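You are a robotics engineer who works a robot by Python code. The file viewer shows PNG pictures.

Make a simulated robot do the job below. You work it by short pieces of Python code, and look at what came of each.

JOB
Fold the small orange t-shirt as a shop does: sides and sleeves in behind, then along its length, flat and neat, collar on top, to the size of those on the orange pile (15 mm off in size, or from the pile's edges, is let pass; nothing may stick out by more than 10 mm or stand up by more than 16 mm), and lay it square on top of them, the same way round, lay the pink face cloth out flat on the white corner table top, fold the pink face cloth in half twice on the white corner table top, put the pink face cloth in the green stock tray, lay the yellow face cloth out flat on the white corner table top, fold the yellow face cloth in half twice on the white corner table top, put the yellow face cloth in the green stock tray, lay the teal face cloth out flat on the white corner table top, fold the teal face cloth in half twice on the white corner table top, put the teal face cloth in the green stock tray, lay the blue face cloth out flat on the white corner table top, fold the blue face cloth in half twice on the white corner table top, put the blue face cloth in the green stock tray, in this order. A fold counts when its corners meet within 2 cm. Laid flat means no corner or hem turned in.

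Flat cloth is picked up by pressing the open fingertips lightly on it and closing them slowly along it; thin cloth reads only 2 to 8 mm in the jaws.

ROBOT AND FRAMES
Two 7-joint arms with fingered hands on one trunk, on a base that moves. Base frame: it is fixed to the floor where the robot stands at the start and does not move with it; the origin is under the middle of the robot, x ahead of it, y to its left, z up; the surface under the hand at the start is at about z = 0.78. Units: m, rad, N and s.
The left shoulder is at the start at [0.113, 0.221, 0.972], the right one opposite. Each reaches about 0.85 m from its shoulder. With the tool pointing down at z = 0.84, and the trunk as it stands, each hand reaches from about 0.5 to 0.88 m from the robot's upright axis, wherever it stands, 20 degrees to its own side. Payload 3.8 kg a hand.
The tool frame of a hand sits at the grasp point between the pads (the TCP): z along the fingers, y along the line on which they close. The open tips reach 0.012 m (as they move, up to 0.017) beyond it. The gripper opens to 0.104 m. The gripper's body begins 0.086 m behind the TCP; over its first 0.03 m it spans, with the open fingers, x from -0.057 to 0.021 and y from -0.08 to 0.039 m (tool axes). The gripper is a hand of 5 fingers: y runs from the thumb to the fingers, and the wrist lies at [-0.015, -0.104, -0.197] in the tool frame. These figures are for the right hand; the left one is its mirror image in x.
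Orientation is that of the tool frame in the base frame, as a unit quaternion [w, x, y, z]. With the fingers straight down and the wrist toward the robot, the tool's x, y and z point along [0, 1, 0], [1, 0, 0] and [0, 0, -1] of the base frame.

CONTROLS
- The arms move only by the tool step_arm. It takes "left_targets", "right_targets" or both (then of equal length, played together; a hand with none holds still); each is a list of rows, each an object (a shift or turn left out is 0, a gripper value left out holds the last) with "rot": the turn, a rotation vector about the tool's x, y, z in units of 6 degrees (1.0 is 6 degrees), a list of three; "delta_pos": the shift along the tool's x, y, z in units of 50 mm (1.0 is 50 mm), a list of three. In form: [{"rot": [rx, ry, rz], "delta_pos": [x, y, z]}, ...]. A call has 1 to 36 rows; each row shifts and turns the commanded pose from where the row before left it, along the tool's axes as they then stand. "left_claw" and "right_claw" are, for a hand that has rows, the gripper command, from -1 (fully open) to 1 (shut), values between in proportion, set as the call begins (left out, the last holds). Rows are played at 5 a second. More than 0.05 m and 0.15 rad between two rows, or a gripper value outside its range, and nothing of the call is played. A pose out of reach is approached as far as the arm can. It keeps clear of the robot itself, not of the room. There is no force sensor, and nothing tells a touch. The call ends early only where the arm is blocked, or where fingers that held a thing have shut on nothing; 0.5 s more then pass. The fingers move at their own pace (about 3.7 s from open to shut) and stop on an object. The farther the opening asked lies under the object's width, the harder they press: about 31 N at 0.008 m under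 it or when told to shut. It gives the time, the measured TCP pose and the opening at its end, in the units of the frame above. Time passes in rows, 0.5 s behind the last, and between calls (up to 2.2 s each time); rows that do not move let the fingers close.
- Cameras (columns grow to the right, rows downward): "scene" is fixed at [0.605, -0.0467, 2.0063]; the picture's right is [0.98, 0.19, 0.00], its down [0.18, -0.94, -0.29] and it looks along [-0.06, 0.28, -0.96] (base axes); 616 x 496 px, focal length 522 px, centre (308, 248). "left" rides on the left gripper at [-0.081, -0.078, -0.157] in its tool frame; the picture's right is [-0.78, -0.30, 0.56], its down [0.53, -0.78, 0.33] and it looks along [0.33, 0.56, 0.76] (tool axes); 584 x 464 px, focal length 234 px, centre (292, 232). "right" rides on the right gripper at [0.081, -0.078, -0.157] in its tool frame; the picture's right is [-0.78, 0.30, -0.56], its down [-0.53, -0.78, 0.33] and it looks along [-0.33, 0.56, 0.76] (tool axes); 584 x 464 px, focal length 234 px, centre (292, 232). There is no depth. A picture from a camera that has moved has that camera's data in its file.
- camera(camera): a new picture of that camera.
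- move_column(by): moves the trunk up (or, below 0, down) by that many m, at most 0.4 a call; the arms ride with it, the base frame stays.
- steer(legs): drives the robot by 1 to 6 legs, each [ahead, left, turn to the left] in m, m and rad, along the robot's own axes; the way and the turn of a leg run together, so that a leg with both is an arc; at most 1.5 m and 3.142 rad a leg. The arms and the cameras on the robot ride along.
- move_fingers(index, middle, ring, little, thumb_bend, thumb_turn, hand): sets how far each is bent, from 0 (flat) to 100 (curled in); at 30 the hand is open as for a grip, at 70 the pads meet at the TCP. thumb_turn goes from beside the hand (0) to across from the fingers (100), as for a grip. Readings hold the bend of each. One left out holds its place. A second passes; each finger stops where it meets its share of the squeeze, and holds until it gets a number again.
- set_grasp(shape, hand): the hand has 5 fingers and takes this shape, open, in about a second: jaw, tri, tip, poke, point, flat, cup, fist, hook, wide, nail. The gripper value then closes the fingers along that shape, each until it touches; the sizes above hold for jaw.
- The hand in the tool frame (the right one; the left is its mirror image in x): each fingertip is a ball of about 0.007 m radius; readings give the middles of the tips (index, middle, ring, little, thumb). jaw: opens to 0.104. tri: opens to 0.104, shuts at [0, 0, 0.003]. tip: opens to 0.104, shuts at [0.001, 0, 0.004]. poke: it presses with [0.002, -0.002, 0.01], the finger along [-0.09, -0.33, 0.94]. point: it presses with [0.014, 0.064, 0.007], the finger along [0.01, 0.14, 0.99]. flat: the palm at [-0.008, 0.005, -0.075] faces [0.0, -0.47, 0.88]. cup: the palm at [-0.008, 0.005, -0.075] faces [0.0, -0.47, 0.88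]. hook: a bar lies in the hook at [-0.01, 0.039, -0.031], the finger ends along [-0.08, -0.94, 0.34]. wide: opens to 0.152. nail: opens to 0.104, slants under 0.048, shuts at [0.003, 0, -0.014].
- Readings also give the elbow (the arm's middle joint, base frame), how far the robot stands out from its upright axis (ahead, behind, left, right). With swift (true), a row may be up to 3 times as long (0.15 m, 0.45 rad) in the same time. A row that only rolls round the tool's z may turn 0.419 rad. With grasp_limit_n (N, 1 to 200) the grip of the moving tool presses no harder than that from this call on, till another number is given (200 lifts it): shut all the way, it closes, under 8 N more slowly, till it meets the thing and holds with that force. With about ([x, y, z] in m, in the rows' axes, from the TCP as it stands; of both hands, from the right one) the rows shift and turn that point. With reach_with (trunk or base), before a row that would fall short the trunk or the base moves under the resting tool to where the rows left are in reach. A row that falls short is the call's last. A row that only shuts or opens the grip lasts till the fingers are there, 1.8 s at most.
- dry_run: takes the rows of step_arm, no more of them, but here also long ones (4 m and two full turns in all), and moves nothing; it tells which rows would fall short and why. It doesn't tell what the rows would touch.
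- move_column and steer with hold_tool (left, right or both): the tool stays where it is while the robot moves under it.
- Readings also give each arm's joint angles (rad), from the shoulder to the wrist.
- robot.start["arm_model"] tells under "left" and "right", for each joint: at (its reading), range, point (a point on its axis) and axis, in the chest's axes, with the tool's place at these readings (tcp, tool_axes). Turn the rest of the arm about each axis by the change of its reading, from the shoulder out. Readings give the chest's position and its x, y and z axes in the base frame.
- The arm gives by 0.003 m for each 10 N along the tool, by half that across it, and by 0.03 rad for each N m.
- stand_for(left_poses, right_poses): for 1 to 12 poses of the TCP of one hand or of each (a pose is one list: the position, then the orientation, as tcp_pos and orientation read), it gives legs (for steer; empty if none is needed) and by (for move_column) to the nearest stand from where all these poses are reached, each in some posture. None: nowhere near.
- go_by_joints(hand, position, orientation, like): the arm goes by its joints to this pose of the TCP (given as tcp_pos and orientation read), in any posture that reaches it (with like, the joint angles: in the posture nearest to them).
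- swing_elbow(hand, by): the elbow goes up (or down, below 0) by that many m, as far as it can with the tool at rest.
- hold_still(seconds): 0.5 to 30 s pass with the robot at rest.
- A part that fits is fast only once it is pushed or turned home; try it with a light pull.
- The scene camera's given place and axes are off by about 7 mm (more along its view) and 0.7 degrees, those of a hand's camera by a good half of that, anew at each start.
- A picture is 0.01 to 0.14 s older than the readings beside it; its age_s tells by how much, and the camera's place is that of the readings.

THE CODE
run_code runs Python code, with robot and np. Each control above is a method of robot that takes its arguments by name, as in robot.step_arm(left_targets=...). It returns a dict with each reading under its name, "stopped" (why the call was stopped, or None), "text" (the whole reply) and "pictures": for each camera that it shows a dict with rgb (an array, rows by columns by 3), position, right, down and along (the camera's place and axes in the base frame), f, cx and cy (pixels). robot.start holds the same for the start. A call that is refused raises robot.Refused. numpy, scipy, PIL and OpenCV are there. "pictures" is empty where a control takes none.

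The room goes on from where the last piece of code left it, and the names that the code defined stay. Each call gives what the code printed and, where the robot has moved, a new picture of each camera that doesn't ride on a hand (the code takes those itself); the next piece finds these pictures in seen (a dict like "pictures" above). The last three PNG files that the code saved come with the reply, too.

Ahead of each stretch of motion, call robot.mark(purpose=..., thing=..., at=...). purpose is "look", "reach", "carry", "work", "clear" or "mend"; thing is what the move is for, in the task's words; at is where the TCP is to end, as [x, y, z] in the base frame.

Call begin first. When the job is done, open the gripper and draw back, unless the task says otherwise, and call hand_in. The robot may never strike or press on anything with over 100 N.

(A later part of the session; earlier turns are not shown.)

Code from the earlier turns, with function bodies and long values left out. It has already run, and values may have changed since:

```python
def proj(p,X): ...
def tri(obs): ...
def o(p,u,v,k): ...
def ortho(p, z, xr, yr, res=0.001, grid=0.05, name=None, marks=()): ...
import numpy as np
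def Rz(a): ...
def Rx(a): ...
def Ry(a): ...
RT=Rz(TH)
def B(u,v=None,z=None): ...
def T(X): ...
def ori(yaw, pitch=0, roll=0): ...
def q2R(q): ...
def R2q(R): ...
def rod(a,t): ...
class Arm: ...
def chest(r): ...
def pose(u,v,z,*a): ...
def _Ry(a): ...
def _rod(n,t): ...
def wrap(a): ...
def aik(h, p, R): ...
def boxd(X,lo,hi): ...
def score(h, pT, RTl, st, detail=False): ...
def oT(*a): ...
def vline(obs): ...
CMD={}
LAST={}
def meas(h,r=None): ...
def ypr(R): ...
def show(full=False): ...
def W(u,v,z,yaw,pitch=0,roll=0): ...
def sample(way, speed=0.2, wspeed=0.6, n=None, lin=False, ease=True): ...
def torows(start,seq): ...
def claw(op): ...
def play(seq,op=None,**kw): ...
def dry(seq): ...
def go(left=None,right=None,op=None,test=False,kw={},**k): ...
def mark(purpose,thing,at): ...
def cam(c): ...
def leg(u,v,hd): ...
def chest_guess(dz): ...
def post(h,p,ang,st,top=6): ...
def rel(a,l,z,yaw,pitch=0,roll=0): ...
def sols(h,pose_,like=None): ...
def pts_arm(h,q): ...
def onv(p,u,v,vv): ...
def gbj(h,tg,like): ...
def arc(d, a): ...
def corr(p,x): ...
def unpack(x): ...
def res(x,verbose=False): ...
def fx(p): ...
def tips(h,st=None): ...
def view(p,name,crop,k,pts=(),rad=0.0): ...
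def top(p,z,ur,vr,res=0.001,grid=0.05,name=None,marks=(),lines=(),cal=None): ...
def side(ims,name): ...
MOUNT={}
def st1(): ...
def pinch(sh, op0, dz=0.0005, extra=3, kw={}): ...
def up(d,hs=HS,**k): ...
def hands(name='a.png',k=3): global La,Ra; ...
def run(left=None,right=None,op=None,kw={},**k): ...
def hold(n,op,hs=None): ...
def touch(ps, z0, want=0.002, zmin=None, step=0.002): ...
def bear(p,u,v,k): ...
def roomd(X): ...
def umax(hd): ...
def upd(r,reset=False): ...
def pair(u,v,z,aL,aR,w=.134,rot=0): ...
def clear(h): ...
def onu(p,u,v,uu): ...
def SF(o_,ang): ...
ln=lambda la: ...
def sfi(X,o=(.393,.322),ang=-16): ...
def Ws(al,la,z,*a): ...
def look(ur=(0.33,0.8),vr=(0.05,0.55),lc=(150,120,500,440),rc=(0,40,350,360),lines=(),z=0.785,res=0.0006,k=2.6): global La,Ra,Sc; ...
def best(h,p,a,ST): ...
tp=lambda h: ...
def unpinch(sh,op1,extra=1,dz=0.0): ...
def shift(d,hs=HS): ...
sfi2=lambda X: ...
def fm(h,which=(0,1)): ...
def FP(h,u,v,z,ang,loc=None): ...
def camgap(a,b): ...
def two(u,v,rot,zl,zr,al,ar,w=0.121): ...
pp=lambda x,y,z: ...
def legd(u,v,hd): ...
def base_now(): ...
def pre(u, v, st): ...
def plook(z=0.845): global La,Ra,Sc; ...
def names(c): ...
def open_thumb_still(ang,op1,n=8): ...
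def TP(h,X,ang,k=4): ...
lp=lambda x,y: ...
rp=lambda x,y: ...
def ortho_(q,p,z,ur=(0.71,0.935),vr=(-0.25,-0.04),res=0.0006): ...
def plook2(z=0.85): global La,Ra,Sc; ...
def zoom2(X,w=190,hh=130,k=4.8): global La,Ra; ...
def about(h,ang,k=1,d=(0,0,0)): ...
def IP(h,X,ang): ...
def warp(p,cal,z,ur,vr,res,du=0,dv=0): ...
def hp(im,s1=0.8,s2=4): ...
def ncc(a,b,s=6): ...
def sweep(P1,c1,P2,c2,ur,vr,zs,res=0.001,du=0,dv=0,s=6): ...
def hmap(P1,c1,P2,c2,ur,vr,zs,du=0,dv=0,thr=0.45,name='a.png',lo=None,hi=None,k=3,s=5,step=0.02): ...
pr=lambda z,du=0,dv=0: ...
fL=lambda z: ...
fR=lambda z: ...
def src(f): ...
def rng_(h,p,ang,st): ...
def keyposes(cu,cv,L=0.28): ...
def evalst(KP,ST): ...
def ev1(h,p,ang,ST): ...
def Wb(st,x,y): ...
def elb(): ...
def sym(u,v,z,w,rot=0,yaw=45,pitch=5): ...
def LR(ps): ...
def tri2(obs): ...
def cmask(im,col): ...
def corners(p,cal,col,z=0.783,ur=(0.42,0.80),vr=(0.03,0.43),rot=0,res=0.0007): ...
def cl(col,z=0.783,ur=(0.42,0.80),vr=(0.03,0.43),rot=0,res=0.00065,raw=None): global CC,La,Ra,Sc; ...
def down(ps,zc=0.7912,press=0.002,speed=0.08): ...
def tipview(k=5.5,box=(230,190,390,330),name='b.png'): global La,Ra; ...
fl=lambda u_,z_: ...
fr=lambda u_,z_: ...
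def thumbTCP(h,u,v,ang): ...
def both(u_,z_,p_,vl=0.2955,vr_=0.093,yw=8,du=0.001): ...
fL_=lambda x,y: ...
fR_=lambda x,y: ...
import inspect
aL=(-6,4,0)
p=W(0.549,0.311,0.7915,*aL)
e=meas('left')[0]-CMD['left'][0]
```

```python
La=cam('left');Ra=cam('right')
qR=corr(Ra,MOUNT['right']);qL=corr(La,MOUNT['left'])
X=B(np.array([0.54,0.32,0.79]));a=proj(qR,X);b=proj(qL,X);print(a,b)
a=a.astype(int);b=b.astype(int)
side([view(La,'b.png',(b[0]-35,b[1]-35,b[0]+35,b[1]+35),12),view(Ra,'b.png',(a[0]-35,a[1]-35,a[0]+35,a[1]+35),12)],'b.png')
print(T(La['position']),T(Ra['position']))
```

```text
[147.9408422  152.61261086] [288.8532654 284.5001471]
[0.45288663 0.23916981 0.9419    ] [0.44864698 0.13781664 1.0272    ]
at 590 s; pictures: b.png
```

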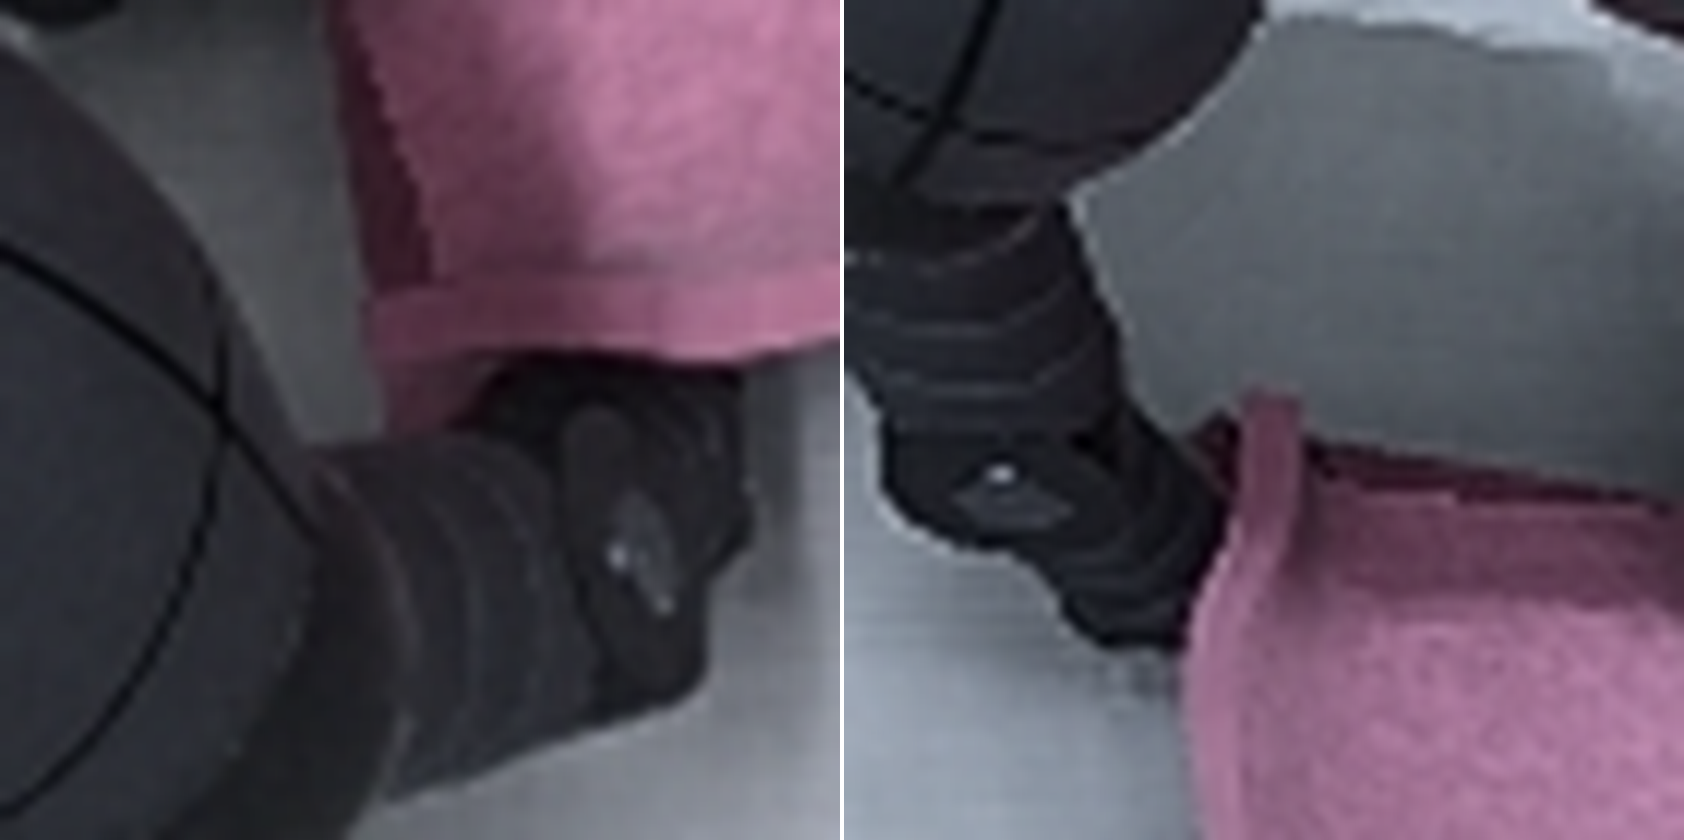

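```python
print(tri2([(qL,b[0]-35+31.3,b[1]-35+26.7),(qR,a[0]-35+35.7,a[1]-35+33.2)]))
for q,x,y in [(qL,b[0]-35+31.3,b[1]-35+26.7),(qR,a[0]-35+35.7,a[1]-35+33.2)]:
    d=np.array(q['along'])+np.array(q['right'])*(x-q['cx'])/q['f']+np.array(q['down'])*(y-q['cy'])/q['f']
    print([T(q['position']+d*(z-q['position'][2])/d[2]).round(4).tolist() for z in (0.785,0.79,0.795,0.80)])
print(T(tips('left')[4]), LAST['left_fingertips'])
```

```text
[0.53404225 0.30866079 0.8107423 ]
[[0.5527, 0.3236, 0.785], [0.5493, 0.321, 0.79], [0.546, 0.3183, 0.795], [0.5427, 0.3157, 0.8]]
[[0.5427, 0.3271, 0.785], [0.5408, 0.3232, 0.79], [0.5389, 0.3193, 0.795], [0.537, 0.3154, 0.8]]
[0.53232882 0.30949478 0.78801003] [[-0.0057, 0.0409, 0.0038], [0.0109, 0.0412, 0.0041], [0.0274, 0.0413, -0.0004], [0.0425, 0.043, -0.0132], [-0.003, -0.0166, 0.0012]]
at 590 s; pictures: none, as the robot has not moved
```

```python
run(**shift([[0,0,0.0045]],('left',)),speed=0.04)
upd(robot.move_fingers(hand='left',index=58,middle=58,ring=58,little=58));st1();print(np.round(tp('left'),3),LAST['left_fingertips'])
La=cam('left');Ra=cam('right')
side([view(La,'b.png',(b[0]-45,b[1]-45,b[0]+45,b[1]+45),9),view(Ra,'b.png',(a[0]-35,a[1]-35,a[0]+35,a[1]+35),11)],'b.png')
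```

```text
l cz 0.7953 err [ 1.1 -0.7 -1. ] op 0.0264 tipz [0.7922 0.7917 0.792 ] b [56.0, 57.0, 57.0, 53.0, 61.0, 100.0] | r cz 0.8800 err [ 1.3  2.2 -1.8] op 0.0415 tipz [0.8763 0.876  0.8726] b [54.0, 55.0, 55.0, 55.0, 53.0, 100.0]
[[0.573 0.302]
 [0.575 0.319]
 [0.577 0.335]
 [0.533 0.309]] [[-0.0066, 0.0248, 0.0038], [0.0111, 0.0245, 0.0043], [0.0272, 0.0249, -0.0007], [0.0446, 0.031, -0.0118], [-0.003, -0.0166, 0.0012]]
at 592 s; pictures: scene, b.png
```

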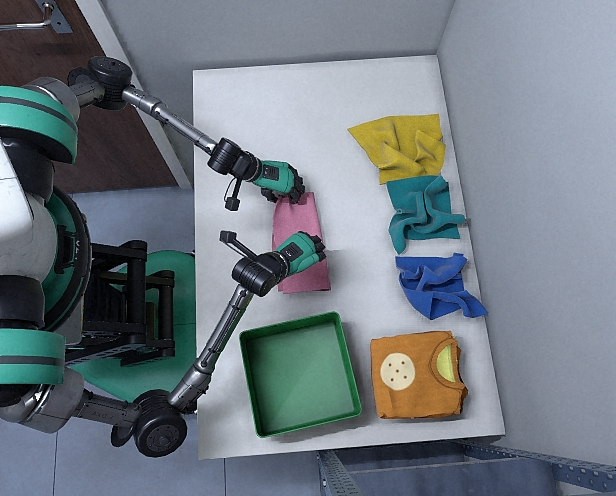

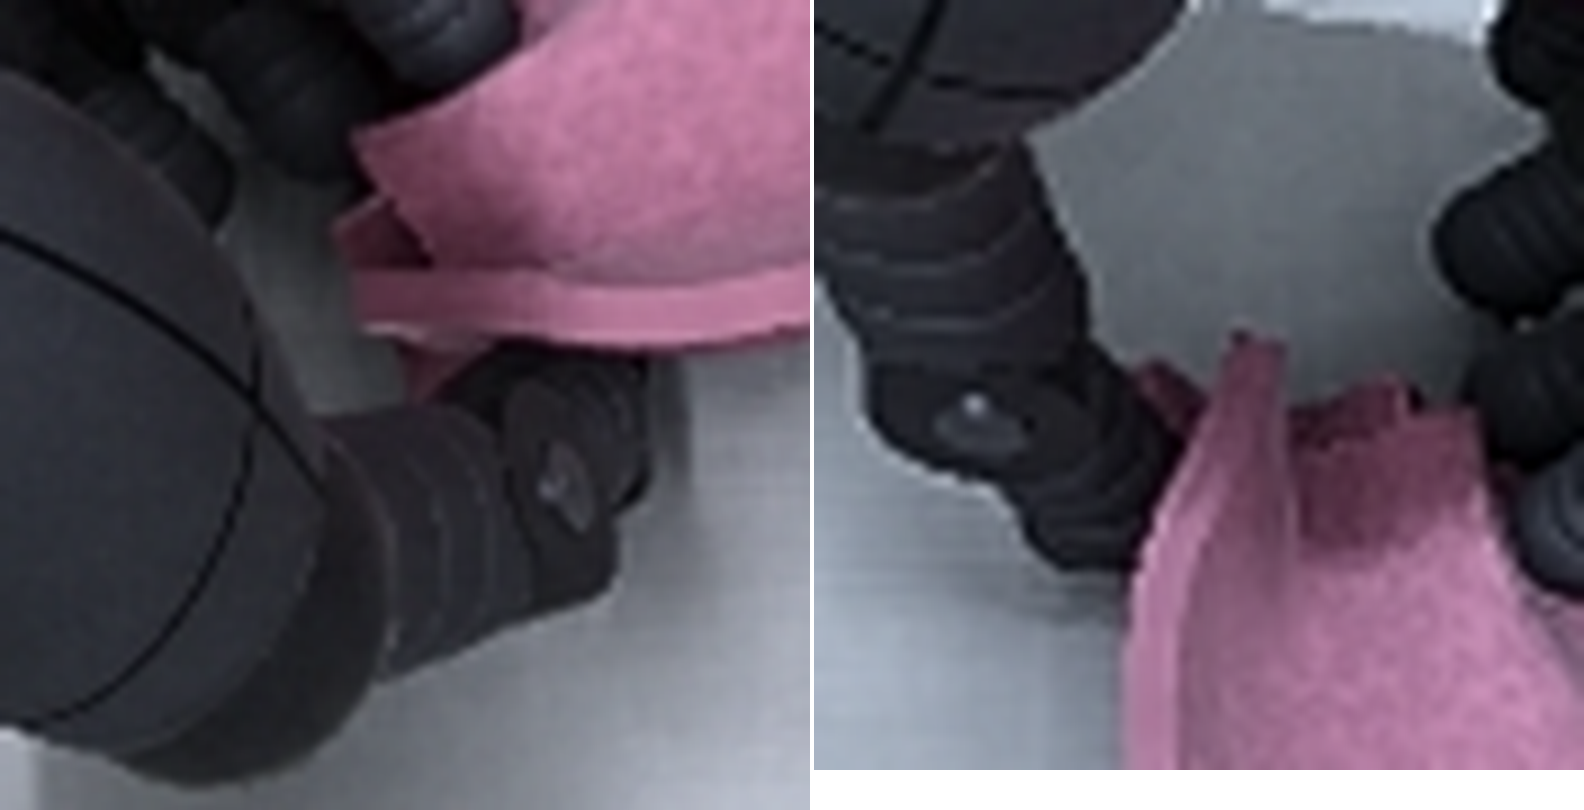

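```python
upd(robot.move_fingers(hand='left',index=44,middle=44,ring=44,little=44));st1()
run(left=[about('left',(-6,11,0),k=4,d=(0,0,0.001))],speed=0.05);st1()
La=cam('left');Ra=cam('right')
cl('pink',ur=(0.49,0.67),vr=(0.22,0.37),res=0.0003,raw=(220,200,380,360))
```

```text
l cz 0.7953 err [ 1.  -0.6 -1.5] op 0.0424 tipz [0.7932 0.7918 0.7915] b [44.0, 44.0, 44.0, 49.0, 60.0, 100.0] | r cz 0.8800 err [ 1.3  2.3 -1.8] op 0.0415 tipz [0.8763 0.876  0.8726] b [54.0, 55.0, 55.0, 55.0, 53.0, 100.0]
l cz 0.7983 err [ 1.2 -0.  -1.5] op 0.0424 tipz [0.8013 0.8002 0.792 ] b [44.0, 44.0, 44.0, 44.0, 60.0, 100.0] | r cz 0.8800 err [ 1.2  2.4 -1.8] op 0.0415 tipz [0.8763 0.876  0.8726] b [54.0, 55.0, 55.0, 55.0, 53.0, 100.0]
L nl,nr,fr,fl [[0.551, 0.328], [0.514, 0.219], [0.654, 0.22], [0.661, 0.314]]
R nl,nr,fr,fl [[0.541, 0.333], [0.514, 0.219], [0.642, 0.22], [0.644, 0.326]]
S nl,nr,fr,fl [[0.535, 0.324], [0.52, 0.219], [0.642, 0.22], [0.643, 0.319]]
at 594 s; pictures: scene, a.png, b.png
```

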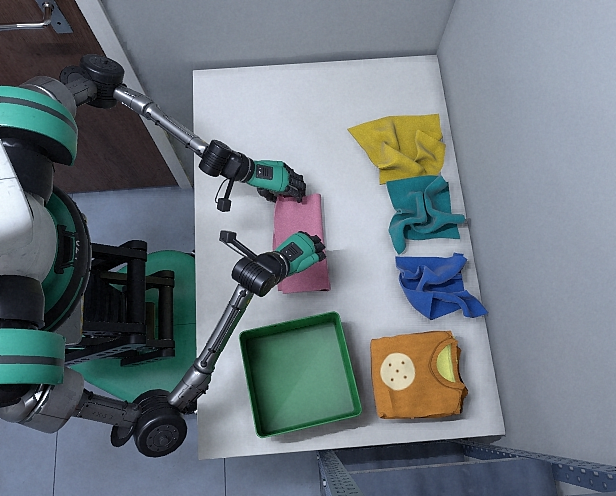

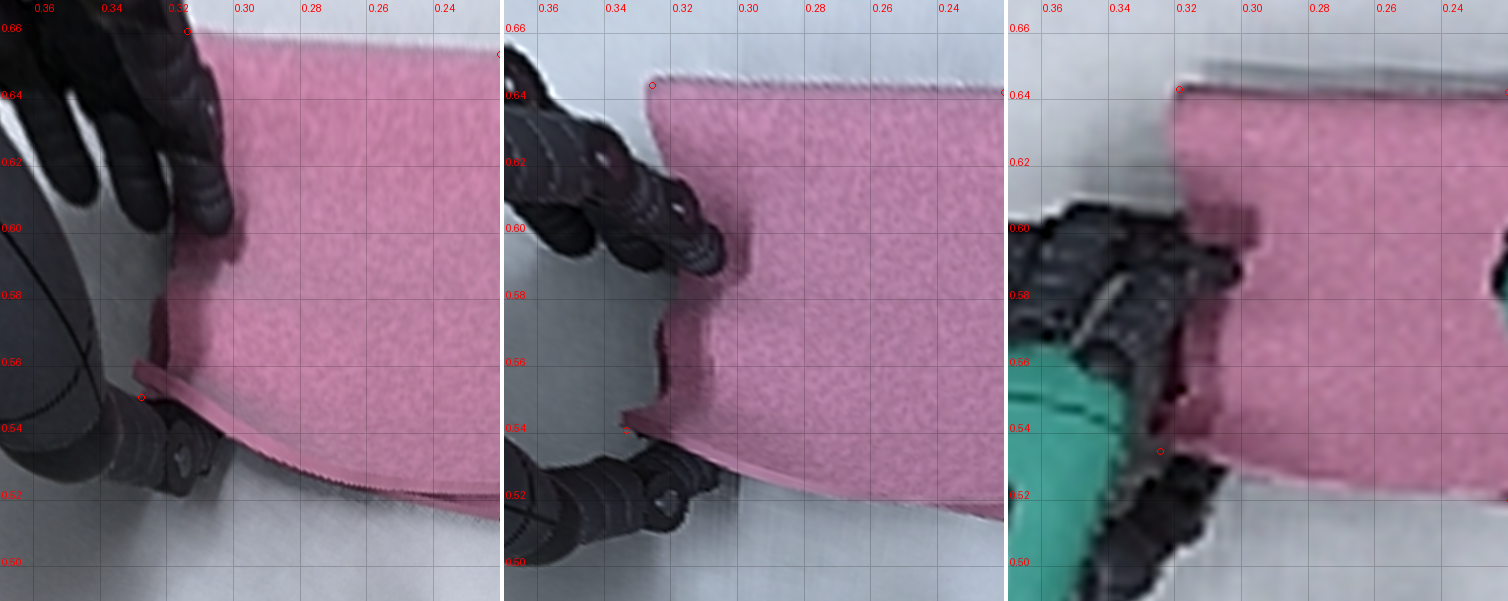

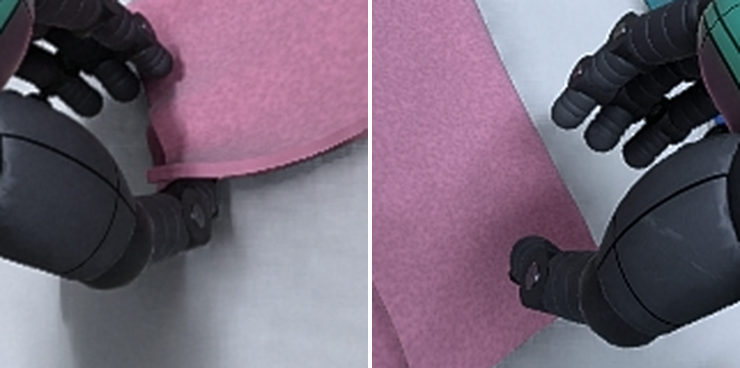

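```python
p,Rm=CMD['left']
seq={'left':[(p+B(np.array([-0.006,0,0.003]))*min(1,(i+1)/4),Rm) for i in range(14)]}
play(seq,{'left':0},grasp_limit_n=15);st1();print(np.round(tips('left')@RT,3))
La=cam('left');Ra=cam('right')
side([view(La,'b.png',(b[0]-45,b[1]-65,b[0]+55,b[1]+35),8),view(Ra,'b.png',(a[0]-35,a[1]-35,a[0]+45,a[1]+45),10)],'b.png')
```

```text
l cz 0.8013 err [ 1.5 -0.2 -1.9] op 0.0 tipz [0.7955 0.7951 0.7941] b [67.0, 70.0, 72.0, 46.0, 70.0, 100.0] | r cz 0.8800 err [ 1.3  2.2 -1.8] op 0.0415 tipz [0.8763 0.876  0.8726] b [54.0, 55.0, 55.0, 55.0, 53.0, 100.0]
[[0.549 0.307 0.795]
 [0.549 0.322 0.795]
 [0.546 0.339 0.799]
 [0.585 0.349 0.819]
 [0.536 0.313 0.794]]
at 597 s; pictures: scene, b.png
```

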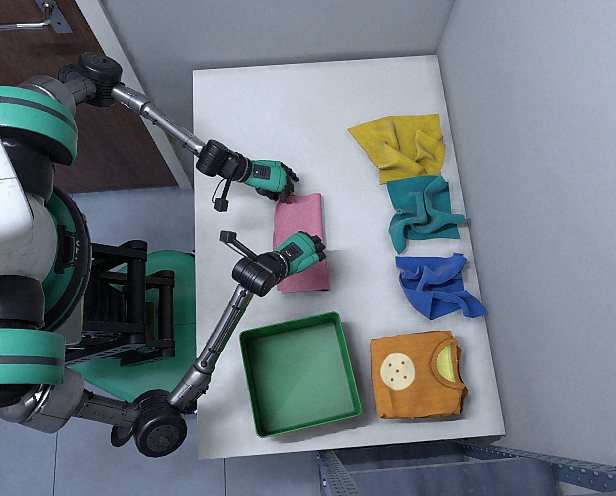

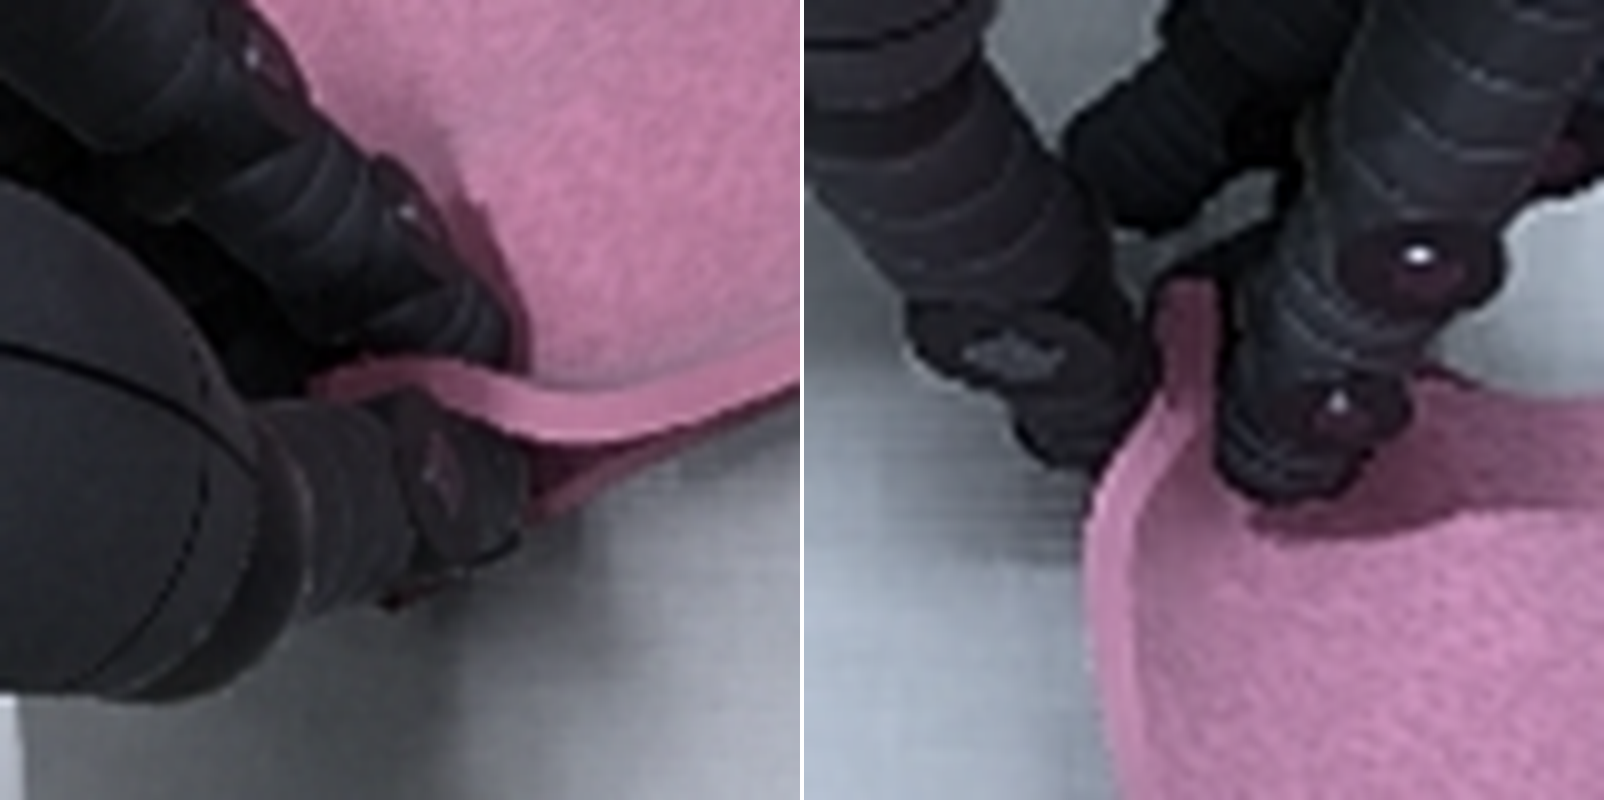

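```python
P0=T(CMD['left'][0]);print(P0)
w=[W(P0[0]+0.022,P0[1]-0.001,P0[2]+0.03,-6,14,0),W(P0[0]+0.058,P0[1]-0.003,P0[2]+0.052,-6,16,0)]
mark('work','pink face cloth',w[-1])
run(left=w,speed=0.07);st1()
cl('pink',ur=(0.48,0.70),vr=(0.03,0.37),res=0.00055)
side([view(La,'b.png',(180,130,480,400),2.6),view(Ra,'b.png',(100,80,400,400),2.3)],'b.png')
```

```text
[0.54175678 0.31145118 0.80129035]
l cz 0.8533 err [ 1.4 -0.4 -1.7] op 0.0 tipz [0.8482 0.8485 0.8457] b [66.0, 70.0, 72.0, 45.0, 70.0, 100.0] | r cz 0.8800 err [ 1.3  2.3 -1.8] op 0.0415 tipz [0.8763 0.876  0.8726] b [54.0, 55.0, 55.0, 55.0, 53.0, 100.0]
L nl,nr,fr,fl [[0.535, 0.331], [0.613, 0.067], [0.646, 0.056], [0.687, 0.358]]
R nl,nr,fr,fl [[0.533, 0.33], [0.515, 0.083], [0.643, 0.088], [0.659, 0.37]]
S nl,nr,fr,fl [[0.537, 0.328], [0.517, 0.181], [0.641, 0.182], [0.65, 0.321]]
at 599 s; pictures: scene, a.png, b.png
```

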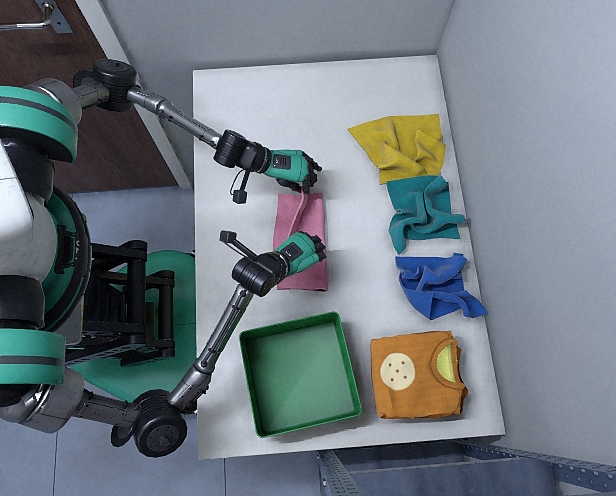

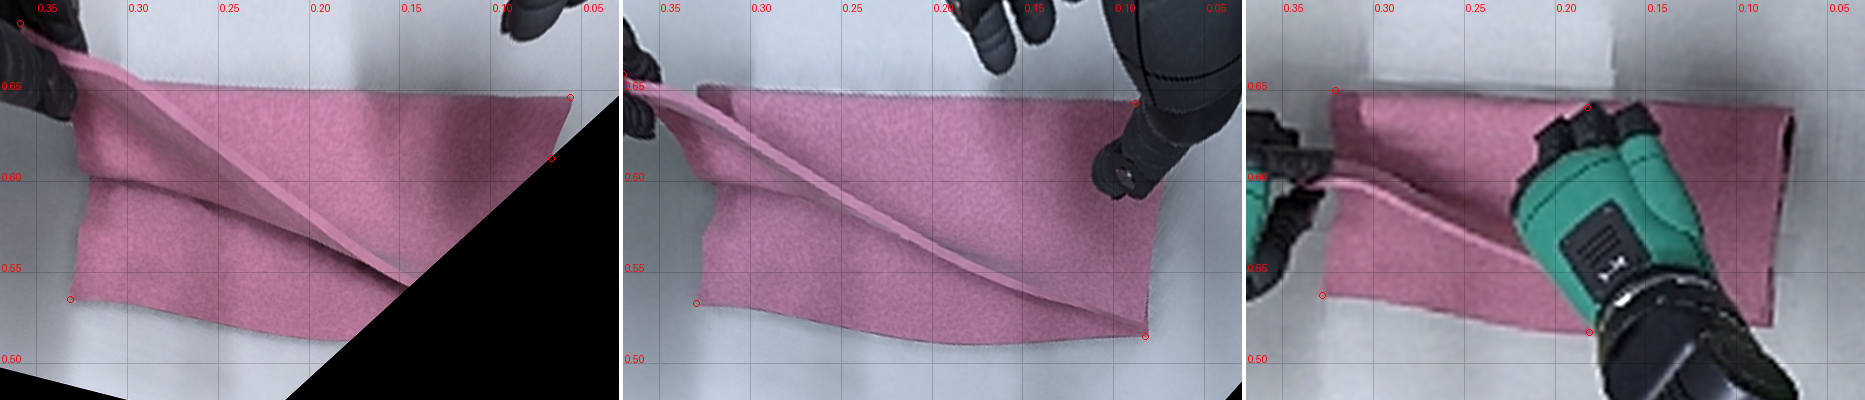

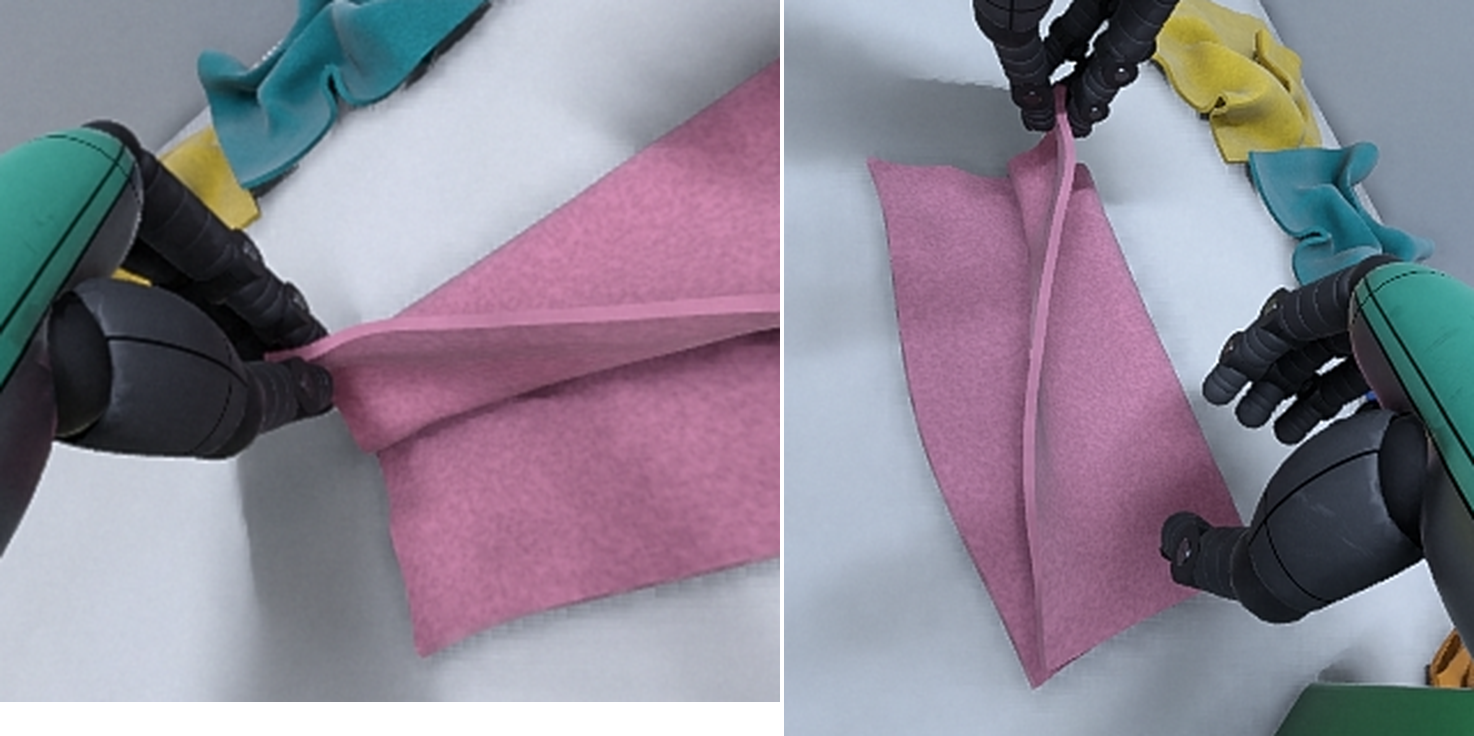

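```python
w=[W(0.576,0.312,0.829,-6,15,0),W(0.556,0.3145,0.8035,-6,14,0)]
mark('work','pink face cloth',w[-1])
run(left=w,speed=0.06);st1()
cl('pink',ur=(0.48,0.70),vr=(0.03,0.37),res=0.00055)
side([view(La,'b.png',(180,130,480,400),2.6),view(Ra,'b.png',(100,80,400,400),2.3)],'b.png')
```

```text
l cz 0.8035 err [ 1.3 -0.6 -2.2] op 0.0 tipz [0.7977 0.798  0.7956] b [66.0, 70.0, 72.0, 45.0, 70.0, 100.0] | r cz 0.8800 err [ 1.2  2.4 -1.8] op 0.0415 tipz [0.8763 0.876  0.8726] b [54.0, 55.0, 55.0, 55.0, 53.0, 100.0]
L nl,nr,fr,fl [[0.537, 0.333], [0.57, 0.076], [0.655, 0.049], [0.673, 0.325]]
R nl,nr,fr,fl [[0.533, 0.328], [0.515, 0.082], [0.643, 0.088], [0.656, 0.328]]
S nl,nr,fr,fl [[0.539, 0.316], [0.517, 0.181], [0.643, 0.18], [0.652, 0.321]]
at 601 s; pictures: scene, a.png, b.png
```

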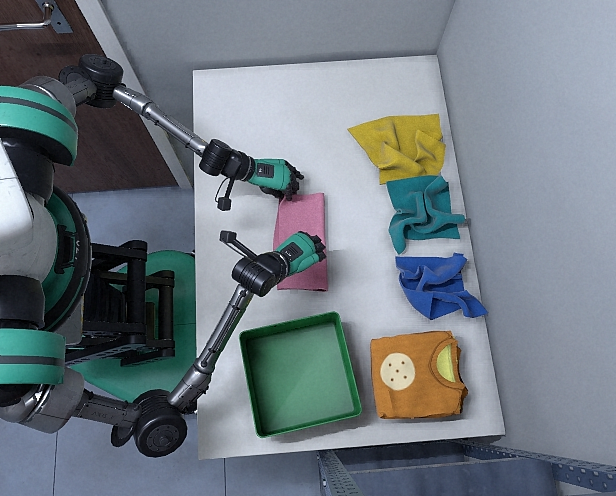

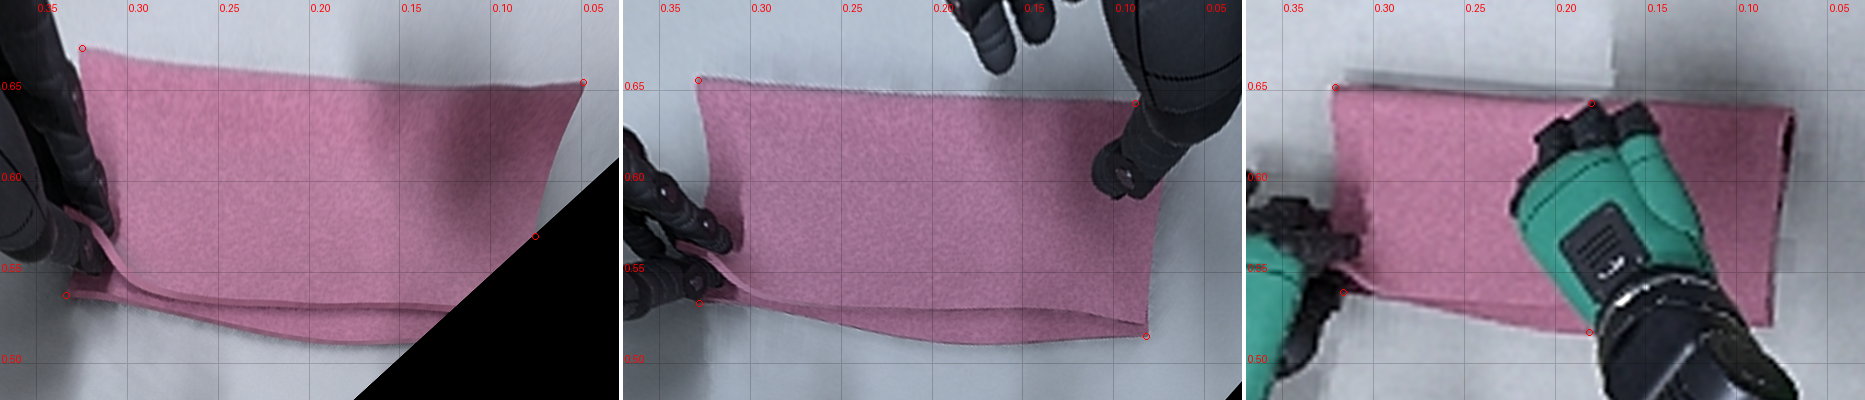

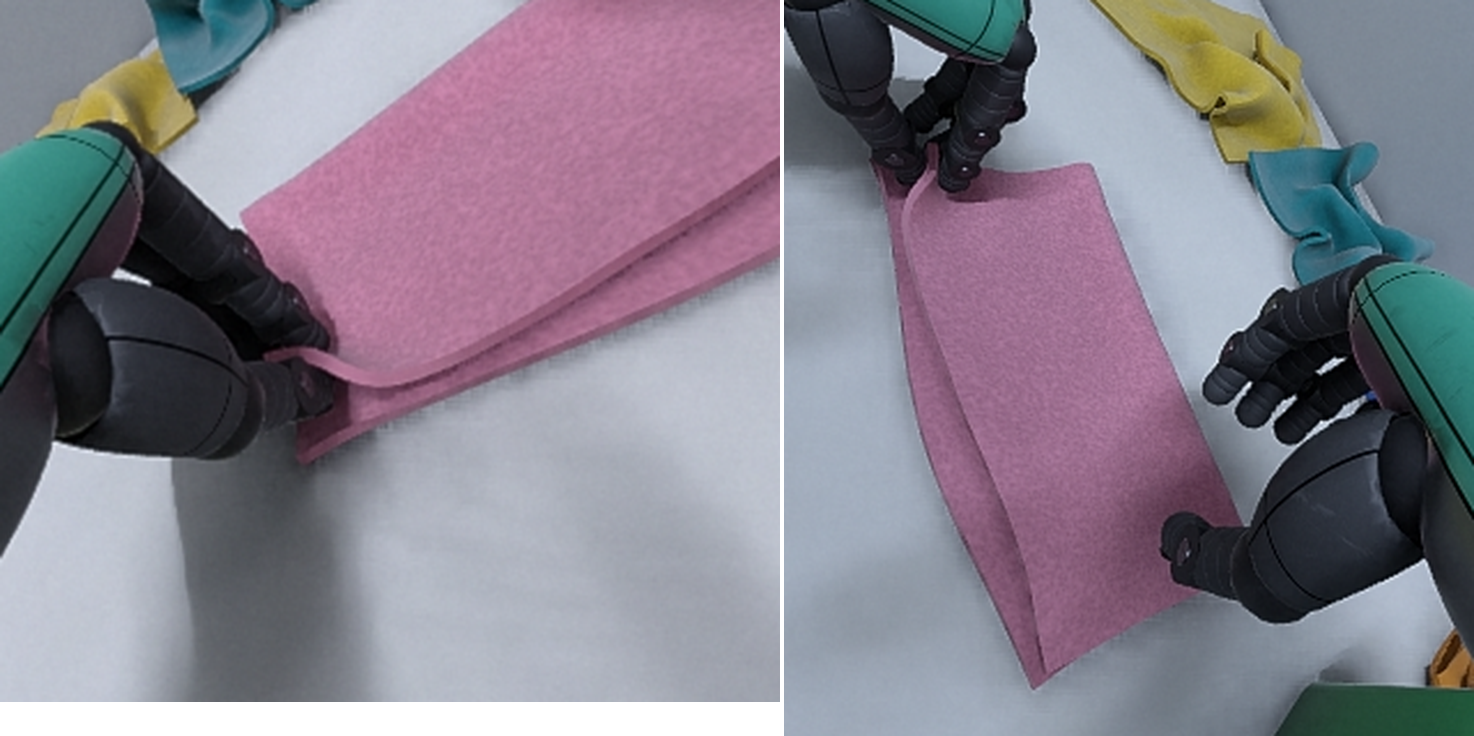

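```python
p,Rm=CMD['left']
mark('clear','pink face cloth',W(0.548,0.3145,0.85,-6,10,0))
seq={'left':[(p+B(np.array([-0.008*min(1,(i+1)/6),0,0.004*min(1,(i+1)/4)])),Rm) for i in range(6)]}
play(seq,{'left':0.04})
run(left=[W(0.548,0.3145,0.85,-6,8,0)],speed=0.1)
cl('pink',ur=(0.48,0.70),vr=(0.03,0.37),res=0.00055)
side([view(La,'b.png',(180,130,480,400),2.6),view(Ra,'b.png',(100,80,400,400),2.3)],'b.png')
```

```text
L nl,nr,fr,fl [[0.539, 0.337], [0.548, 0.079], [0.65, 0.056], [0.667, 0.326]]
R nl,nr,fr,fl [[0.533, 0.337], [0.515, 0.082], [0.643, 0.088], [0.655, 0.328]]
S nl,nr,fr,fl [[0.536, 0.333], [0.517, 0.181], [0.643, 0.181], [0.651, 0.321]]
at 604 s; pictures: scene, a.png, b.png
```

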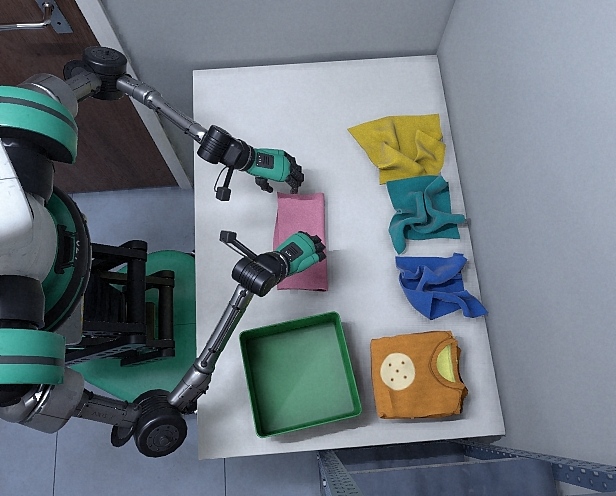

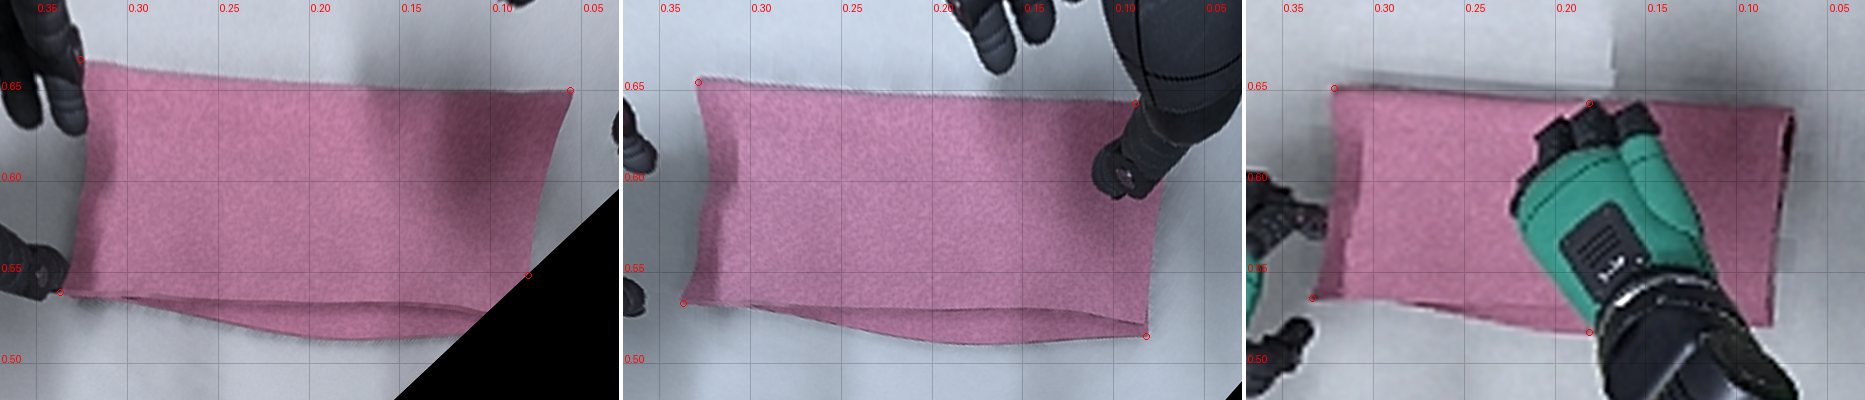

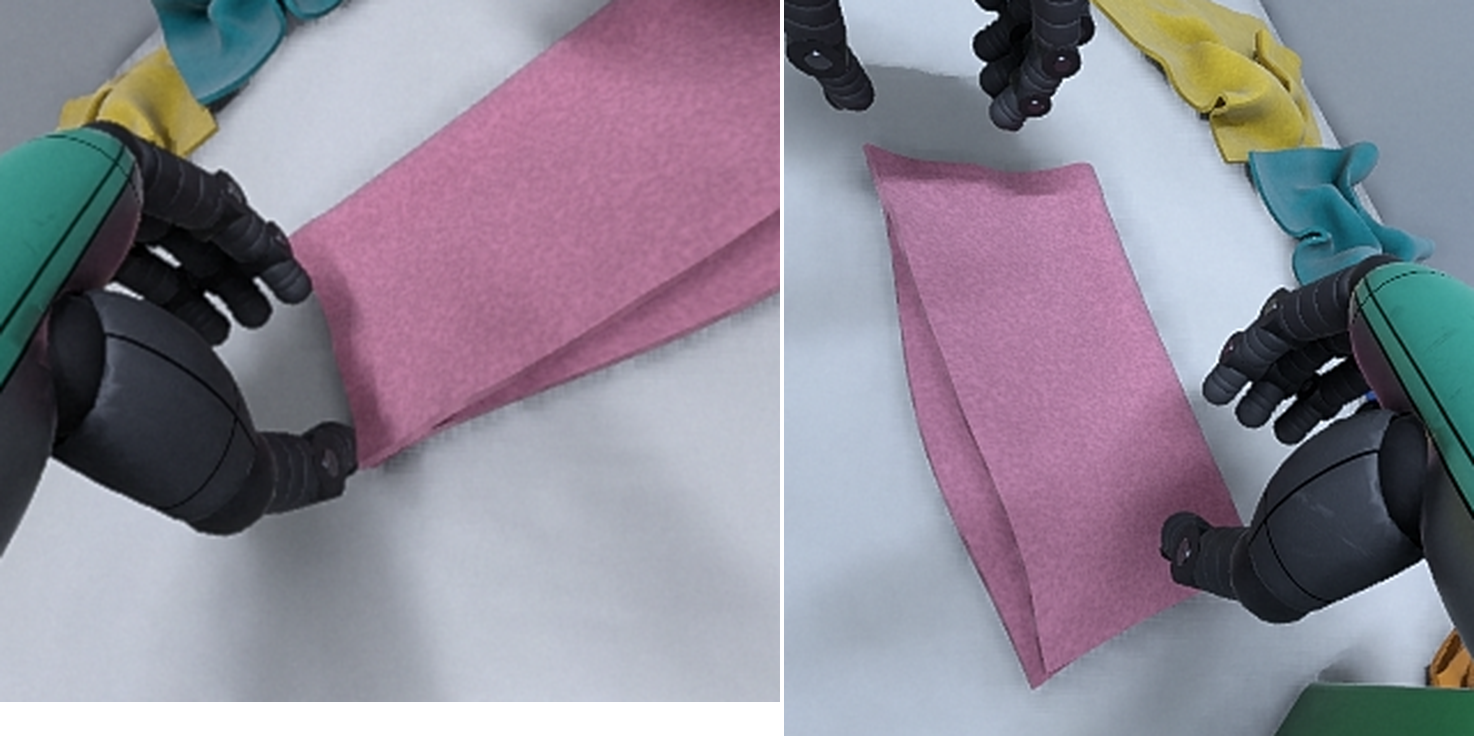

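```python
print(base_now());elb()
st=(0.047,0.115,0.4,0.17)
for p,ang in [((0.578,0.112,0.79),(87,2,0)),((0.585,0.21,0.86),(87,0,0)),((0.591,0.28,0.805),(87,-8,0)),((0.593,0.37,0.81),(87,0,0)),((0.593,0.37,0.81),(87,10,0)),((0.45,-0.38,0.98),(20,10,0)),((0.5,-0.3,1.1),(20,10,0)),((0.585,0.235,0.795),(87,0,0)),((0.56,-0.14,0.80),(97,-10,0))]:
    print(rng_('right',p,ang,st))
for p,ang in [((0.60,0.44,0.88),(-30,8,0)),((0.62,0.46,0.88),(-45,8,0)),((0.62,0.44,0.88),(-60,0,0)),((0.585,0.22,0.795),(-93,0,0)),((0.57,0.1,1.03),(-88,10,0)),((0.553,-0.08,0.9),(-83,10,0)),((0.565,-0.17,0.80),(-83,12,0)),((0.59,0.30,0.79),(-93,2,0))]:
    print(rng_('left',p,ang,st))
```

```text
(np.float64(0.04787057226268534), np.float64(0.11498925302498064), np.float64(0.48552248414996946))
l elbow [0.172 0.557 1.   ] r elbow [ 0.287 -0.198  0.968]
r (0.578, 0.112, 0.79) (87, 2, 0) slack 0.087 n 52 bestsc 0.24 elb u 0.26..0.38 v -0.21..-0.02 z 0.94..1.19 clear 0.03..0.05
r (0.585, 0.21, 0.86) (87, 0, 0) slack 0.070 n 50 bestsc 0.56 elb u 0.29..0.39 v -0.14..0.00 z 0.98..1.23 clear 0.08..0.15
r (0.591, 0.28, 0.805) (87, -8, 0) slack 0.010 n 38 bestsc 0.08 elb u 0.34..0.36 v -0.01..0.01 z 1.05..1.13 clear 0.12..0.17
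r (0.593, 0.37, 0.81) (87, 0, 0) NONE slack -0.026
r (0.593, 0.37, 0.81) (87, 10, 0) NONE slack -0.012
r (0.45, -0.38, 0.98) (20, 10, 0) slack 0.216 n 77 bestsc 0.56 elb u 0.00..0.39 v -0.38..-0.12 z 0.93..1.40 clear 0.15..0.21
r (0.5, -0.3, 1.1) (20, 10, 0) slack 0.229 n 53 bestsc 0.55 elb u 0.05..0.37 v -0.40..-0.03 z 0.99..1.44 clear 0.16..0.16
r (0.585, 0.235, 0.795) (87, 0, 0) slack 0.043 n 48 bestsc 0.35 elb u 0.29..0.39 v -0.10..-0.01 z 0.98..1.17 clear 0.07..0.12
r (0.56, -0.14, 0.8) (97, -10, 0) slack 0.101 n 44 bestsc 0.26 elb u 0.26..0.38 v -0.32..-0.03 z 0.94..1.22 clear 0.05..0.05
l (0.6, 0.44, 0.88) (-30, 8, 0) slack 0.169 n 58 bestsc 0.65 elb u 0.17..0.37 v 0.27..0.61 z 0.92..1.28 clear 0.04..0.15
l (0.62, 0.46, 0.88) (-45, 8, 0) slack 0.111 n 83 bestsc 0.52 elb u 0.21..0.38 v 0.28..0.60 z 0.95..1.27 clear 0.05..0.10
l (0.62, 0.44, 0.88) (-60, 0, 0) slack 0.087 n 84 bestsc 0.58 elb u 0.25..0.38 v 0.28..0.58 z 0.97..1.25 clear 0.08..0.13
l (0.585, 0.22, 0.795) (-93, 0, 0) slack 0.080 n 54 bestsc 0.64 elb u 0.28..0.37 v 0.25..0.48 z 0.94..1.19 clear 0.11..0.16
l (0.57, 0.1, 1.03) (-88, 10, 0) slack 0.124 n 46 bestsc 0.88 elb u 0.33..0.35 v 0.28..0.47 z 1.00..1.33 clear 0.16..0.25
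l (0.553, -0.08, 0.9) (-83, 10, 0) slack 0.078 n 47 bestsc 0.50 elb u 0.29..0.39 v 0.23..0.34 z 0.98..1.25 clear 0.14..0.15
l (0.565, -0.17, 0.8) (-83, 12, 0) NONE slack -0.003
l (0.59, 0.3, 0.79) (-93, 2, 0) slack 0.067 n 61 bestsc 0.54 elb u 0.28..0.38 v 0.26..0.51 z 0.95..1.18 clear 0.11..0.15
at 604 s; pictures: none, as the robot has not moved
```

```python
Lw=[W(0.56,0.295,0.86,-28,6,0),W(0.572,0.18,0.845,-78,3,0),W(0.575,0.112,0.812,-93,2,0)]
Rw=[W(0.54,0.05,0.97,35,6,0),W(0.49,-0.17,0.99,26,8,0),W(0.46,-0.30,0.99,20,10,0)]
mark('reach','pink face cloth',Lw[-1])
run(left=Lw,right=Rw,speed=0.22);st1();elb();print(np.round(tp('left'),3))
cl('pink',ur=(0.48,0.70),vr=(0.03,0.37),res=0.00055)
view(La,'b.png',(100,100,480,440),2.4)
```

```text
l cz 0.8120 err [ 0.7 -0.5 -1.7] op 0.0398 tipz [0.8071 0.8074 0.8064] b [54.0, 55.0, 54.0, 55.0, 55.0, 100.0] | r cz 0.9900 err [ 1.4  1.9 -1.1] op 0.0415 tipz [0.9894 0.9889 0.981 ] b [54.0, 55.0, 55.0, 55.0, 53.0, 100.0]
l elbow [0.321 0.403 1.003] r elbow [ 0.055 -0.344  0.998]
[[0.568 0.084]
 [0.585 0.084]
 [0.602 0.082]
 [0.577 0.139]]
L nl,nr,fr,fl [[0.526, 0.25], [0.52, 0.086], [0.623, 0.069], [0.656, 0.223]]
R nl,nr,fr,fl [[0.586, 0.294], [0.512, 0.081], [0.641, 0.099], [0.635, 0.309]]
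S nl,nr,fr,fl [[0.53, 0.267], [0.523, 0.08], [0.556, 0.081], [0.56, 0.26]]
at 608 s; pictures: scene, a.png, b.png
```

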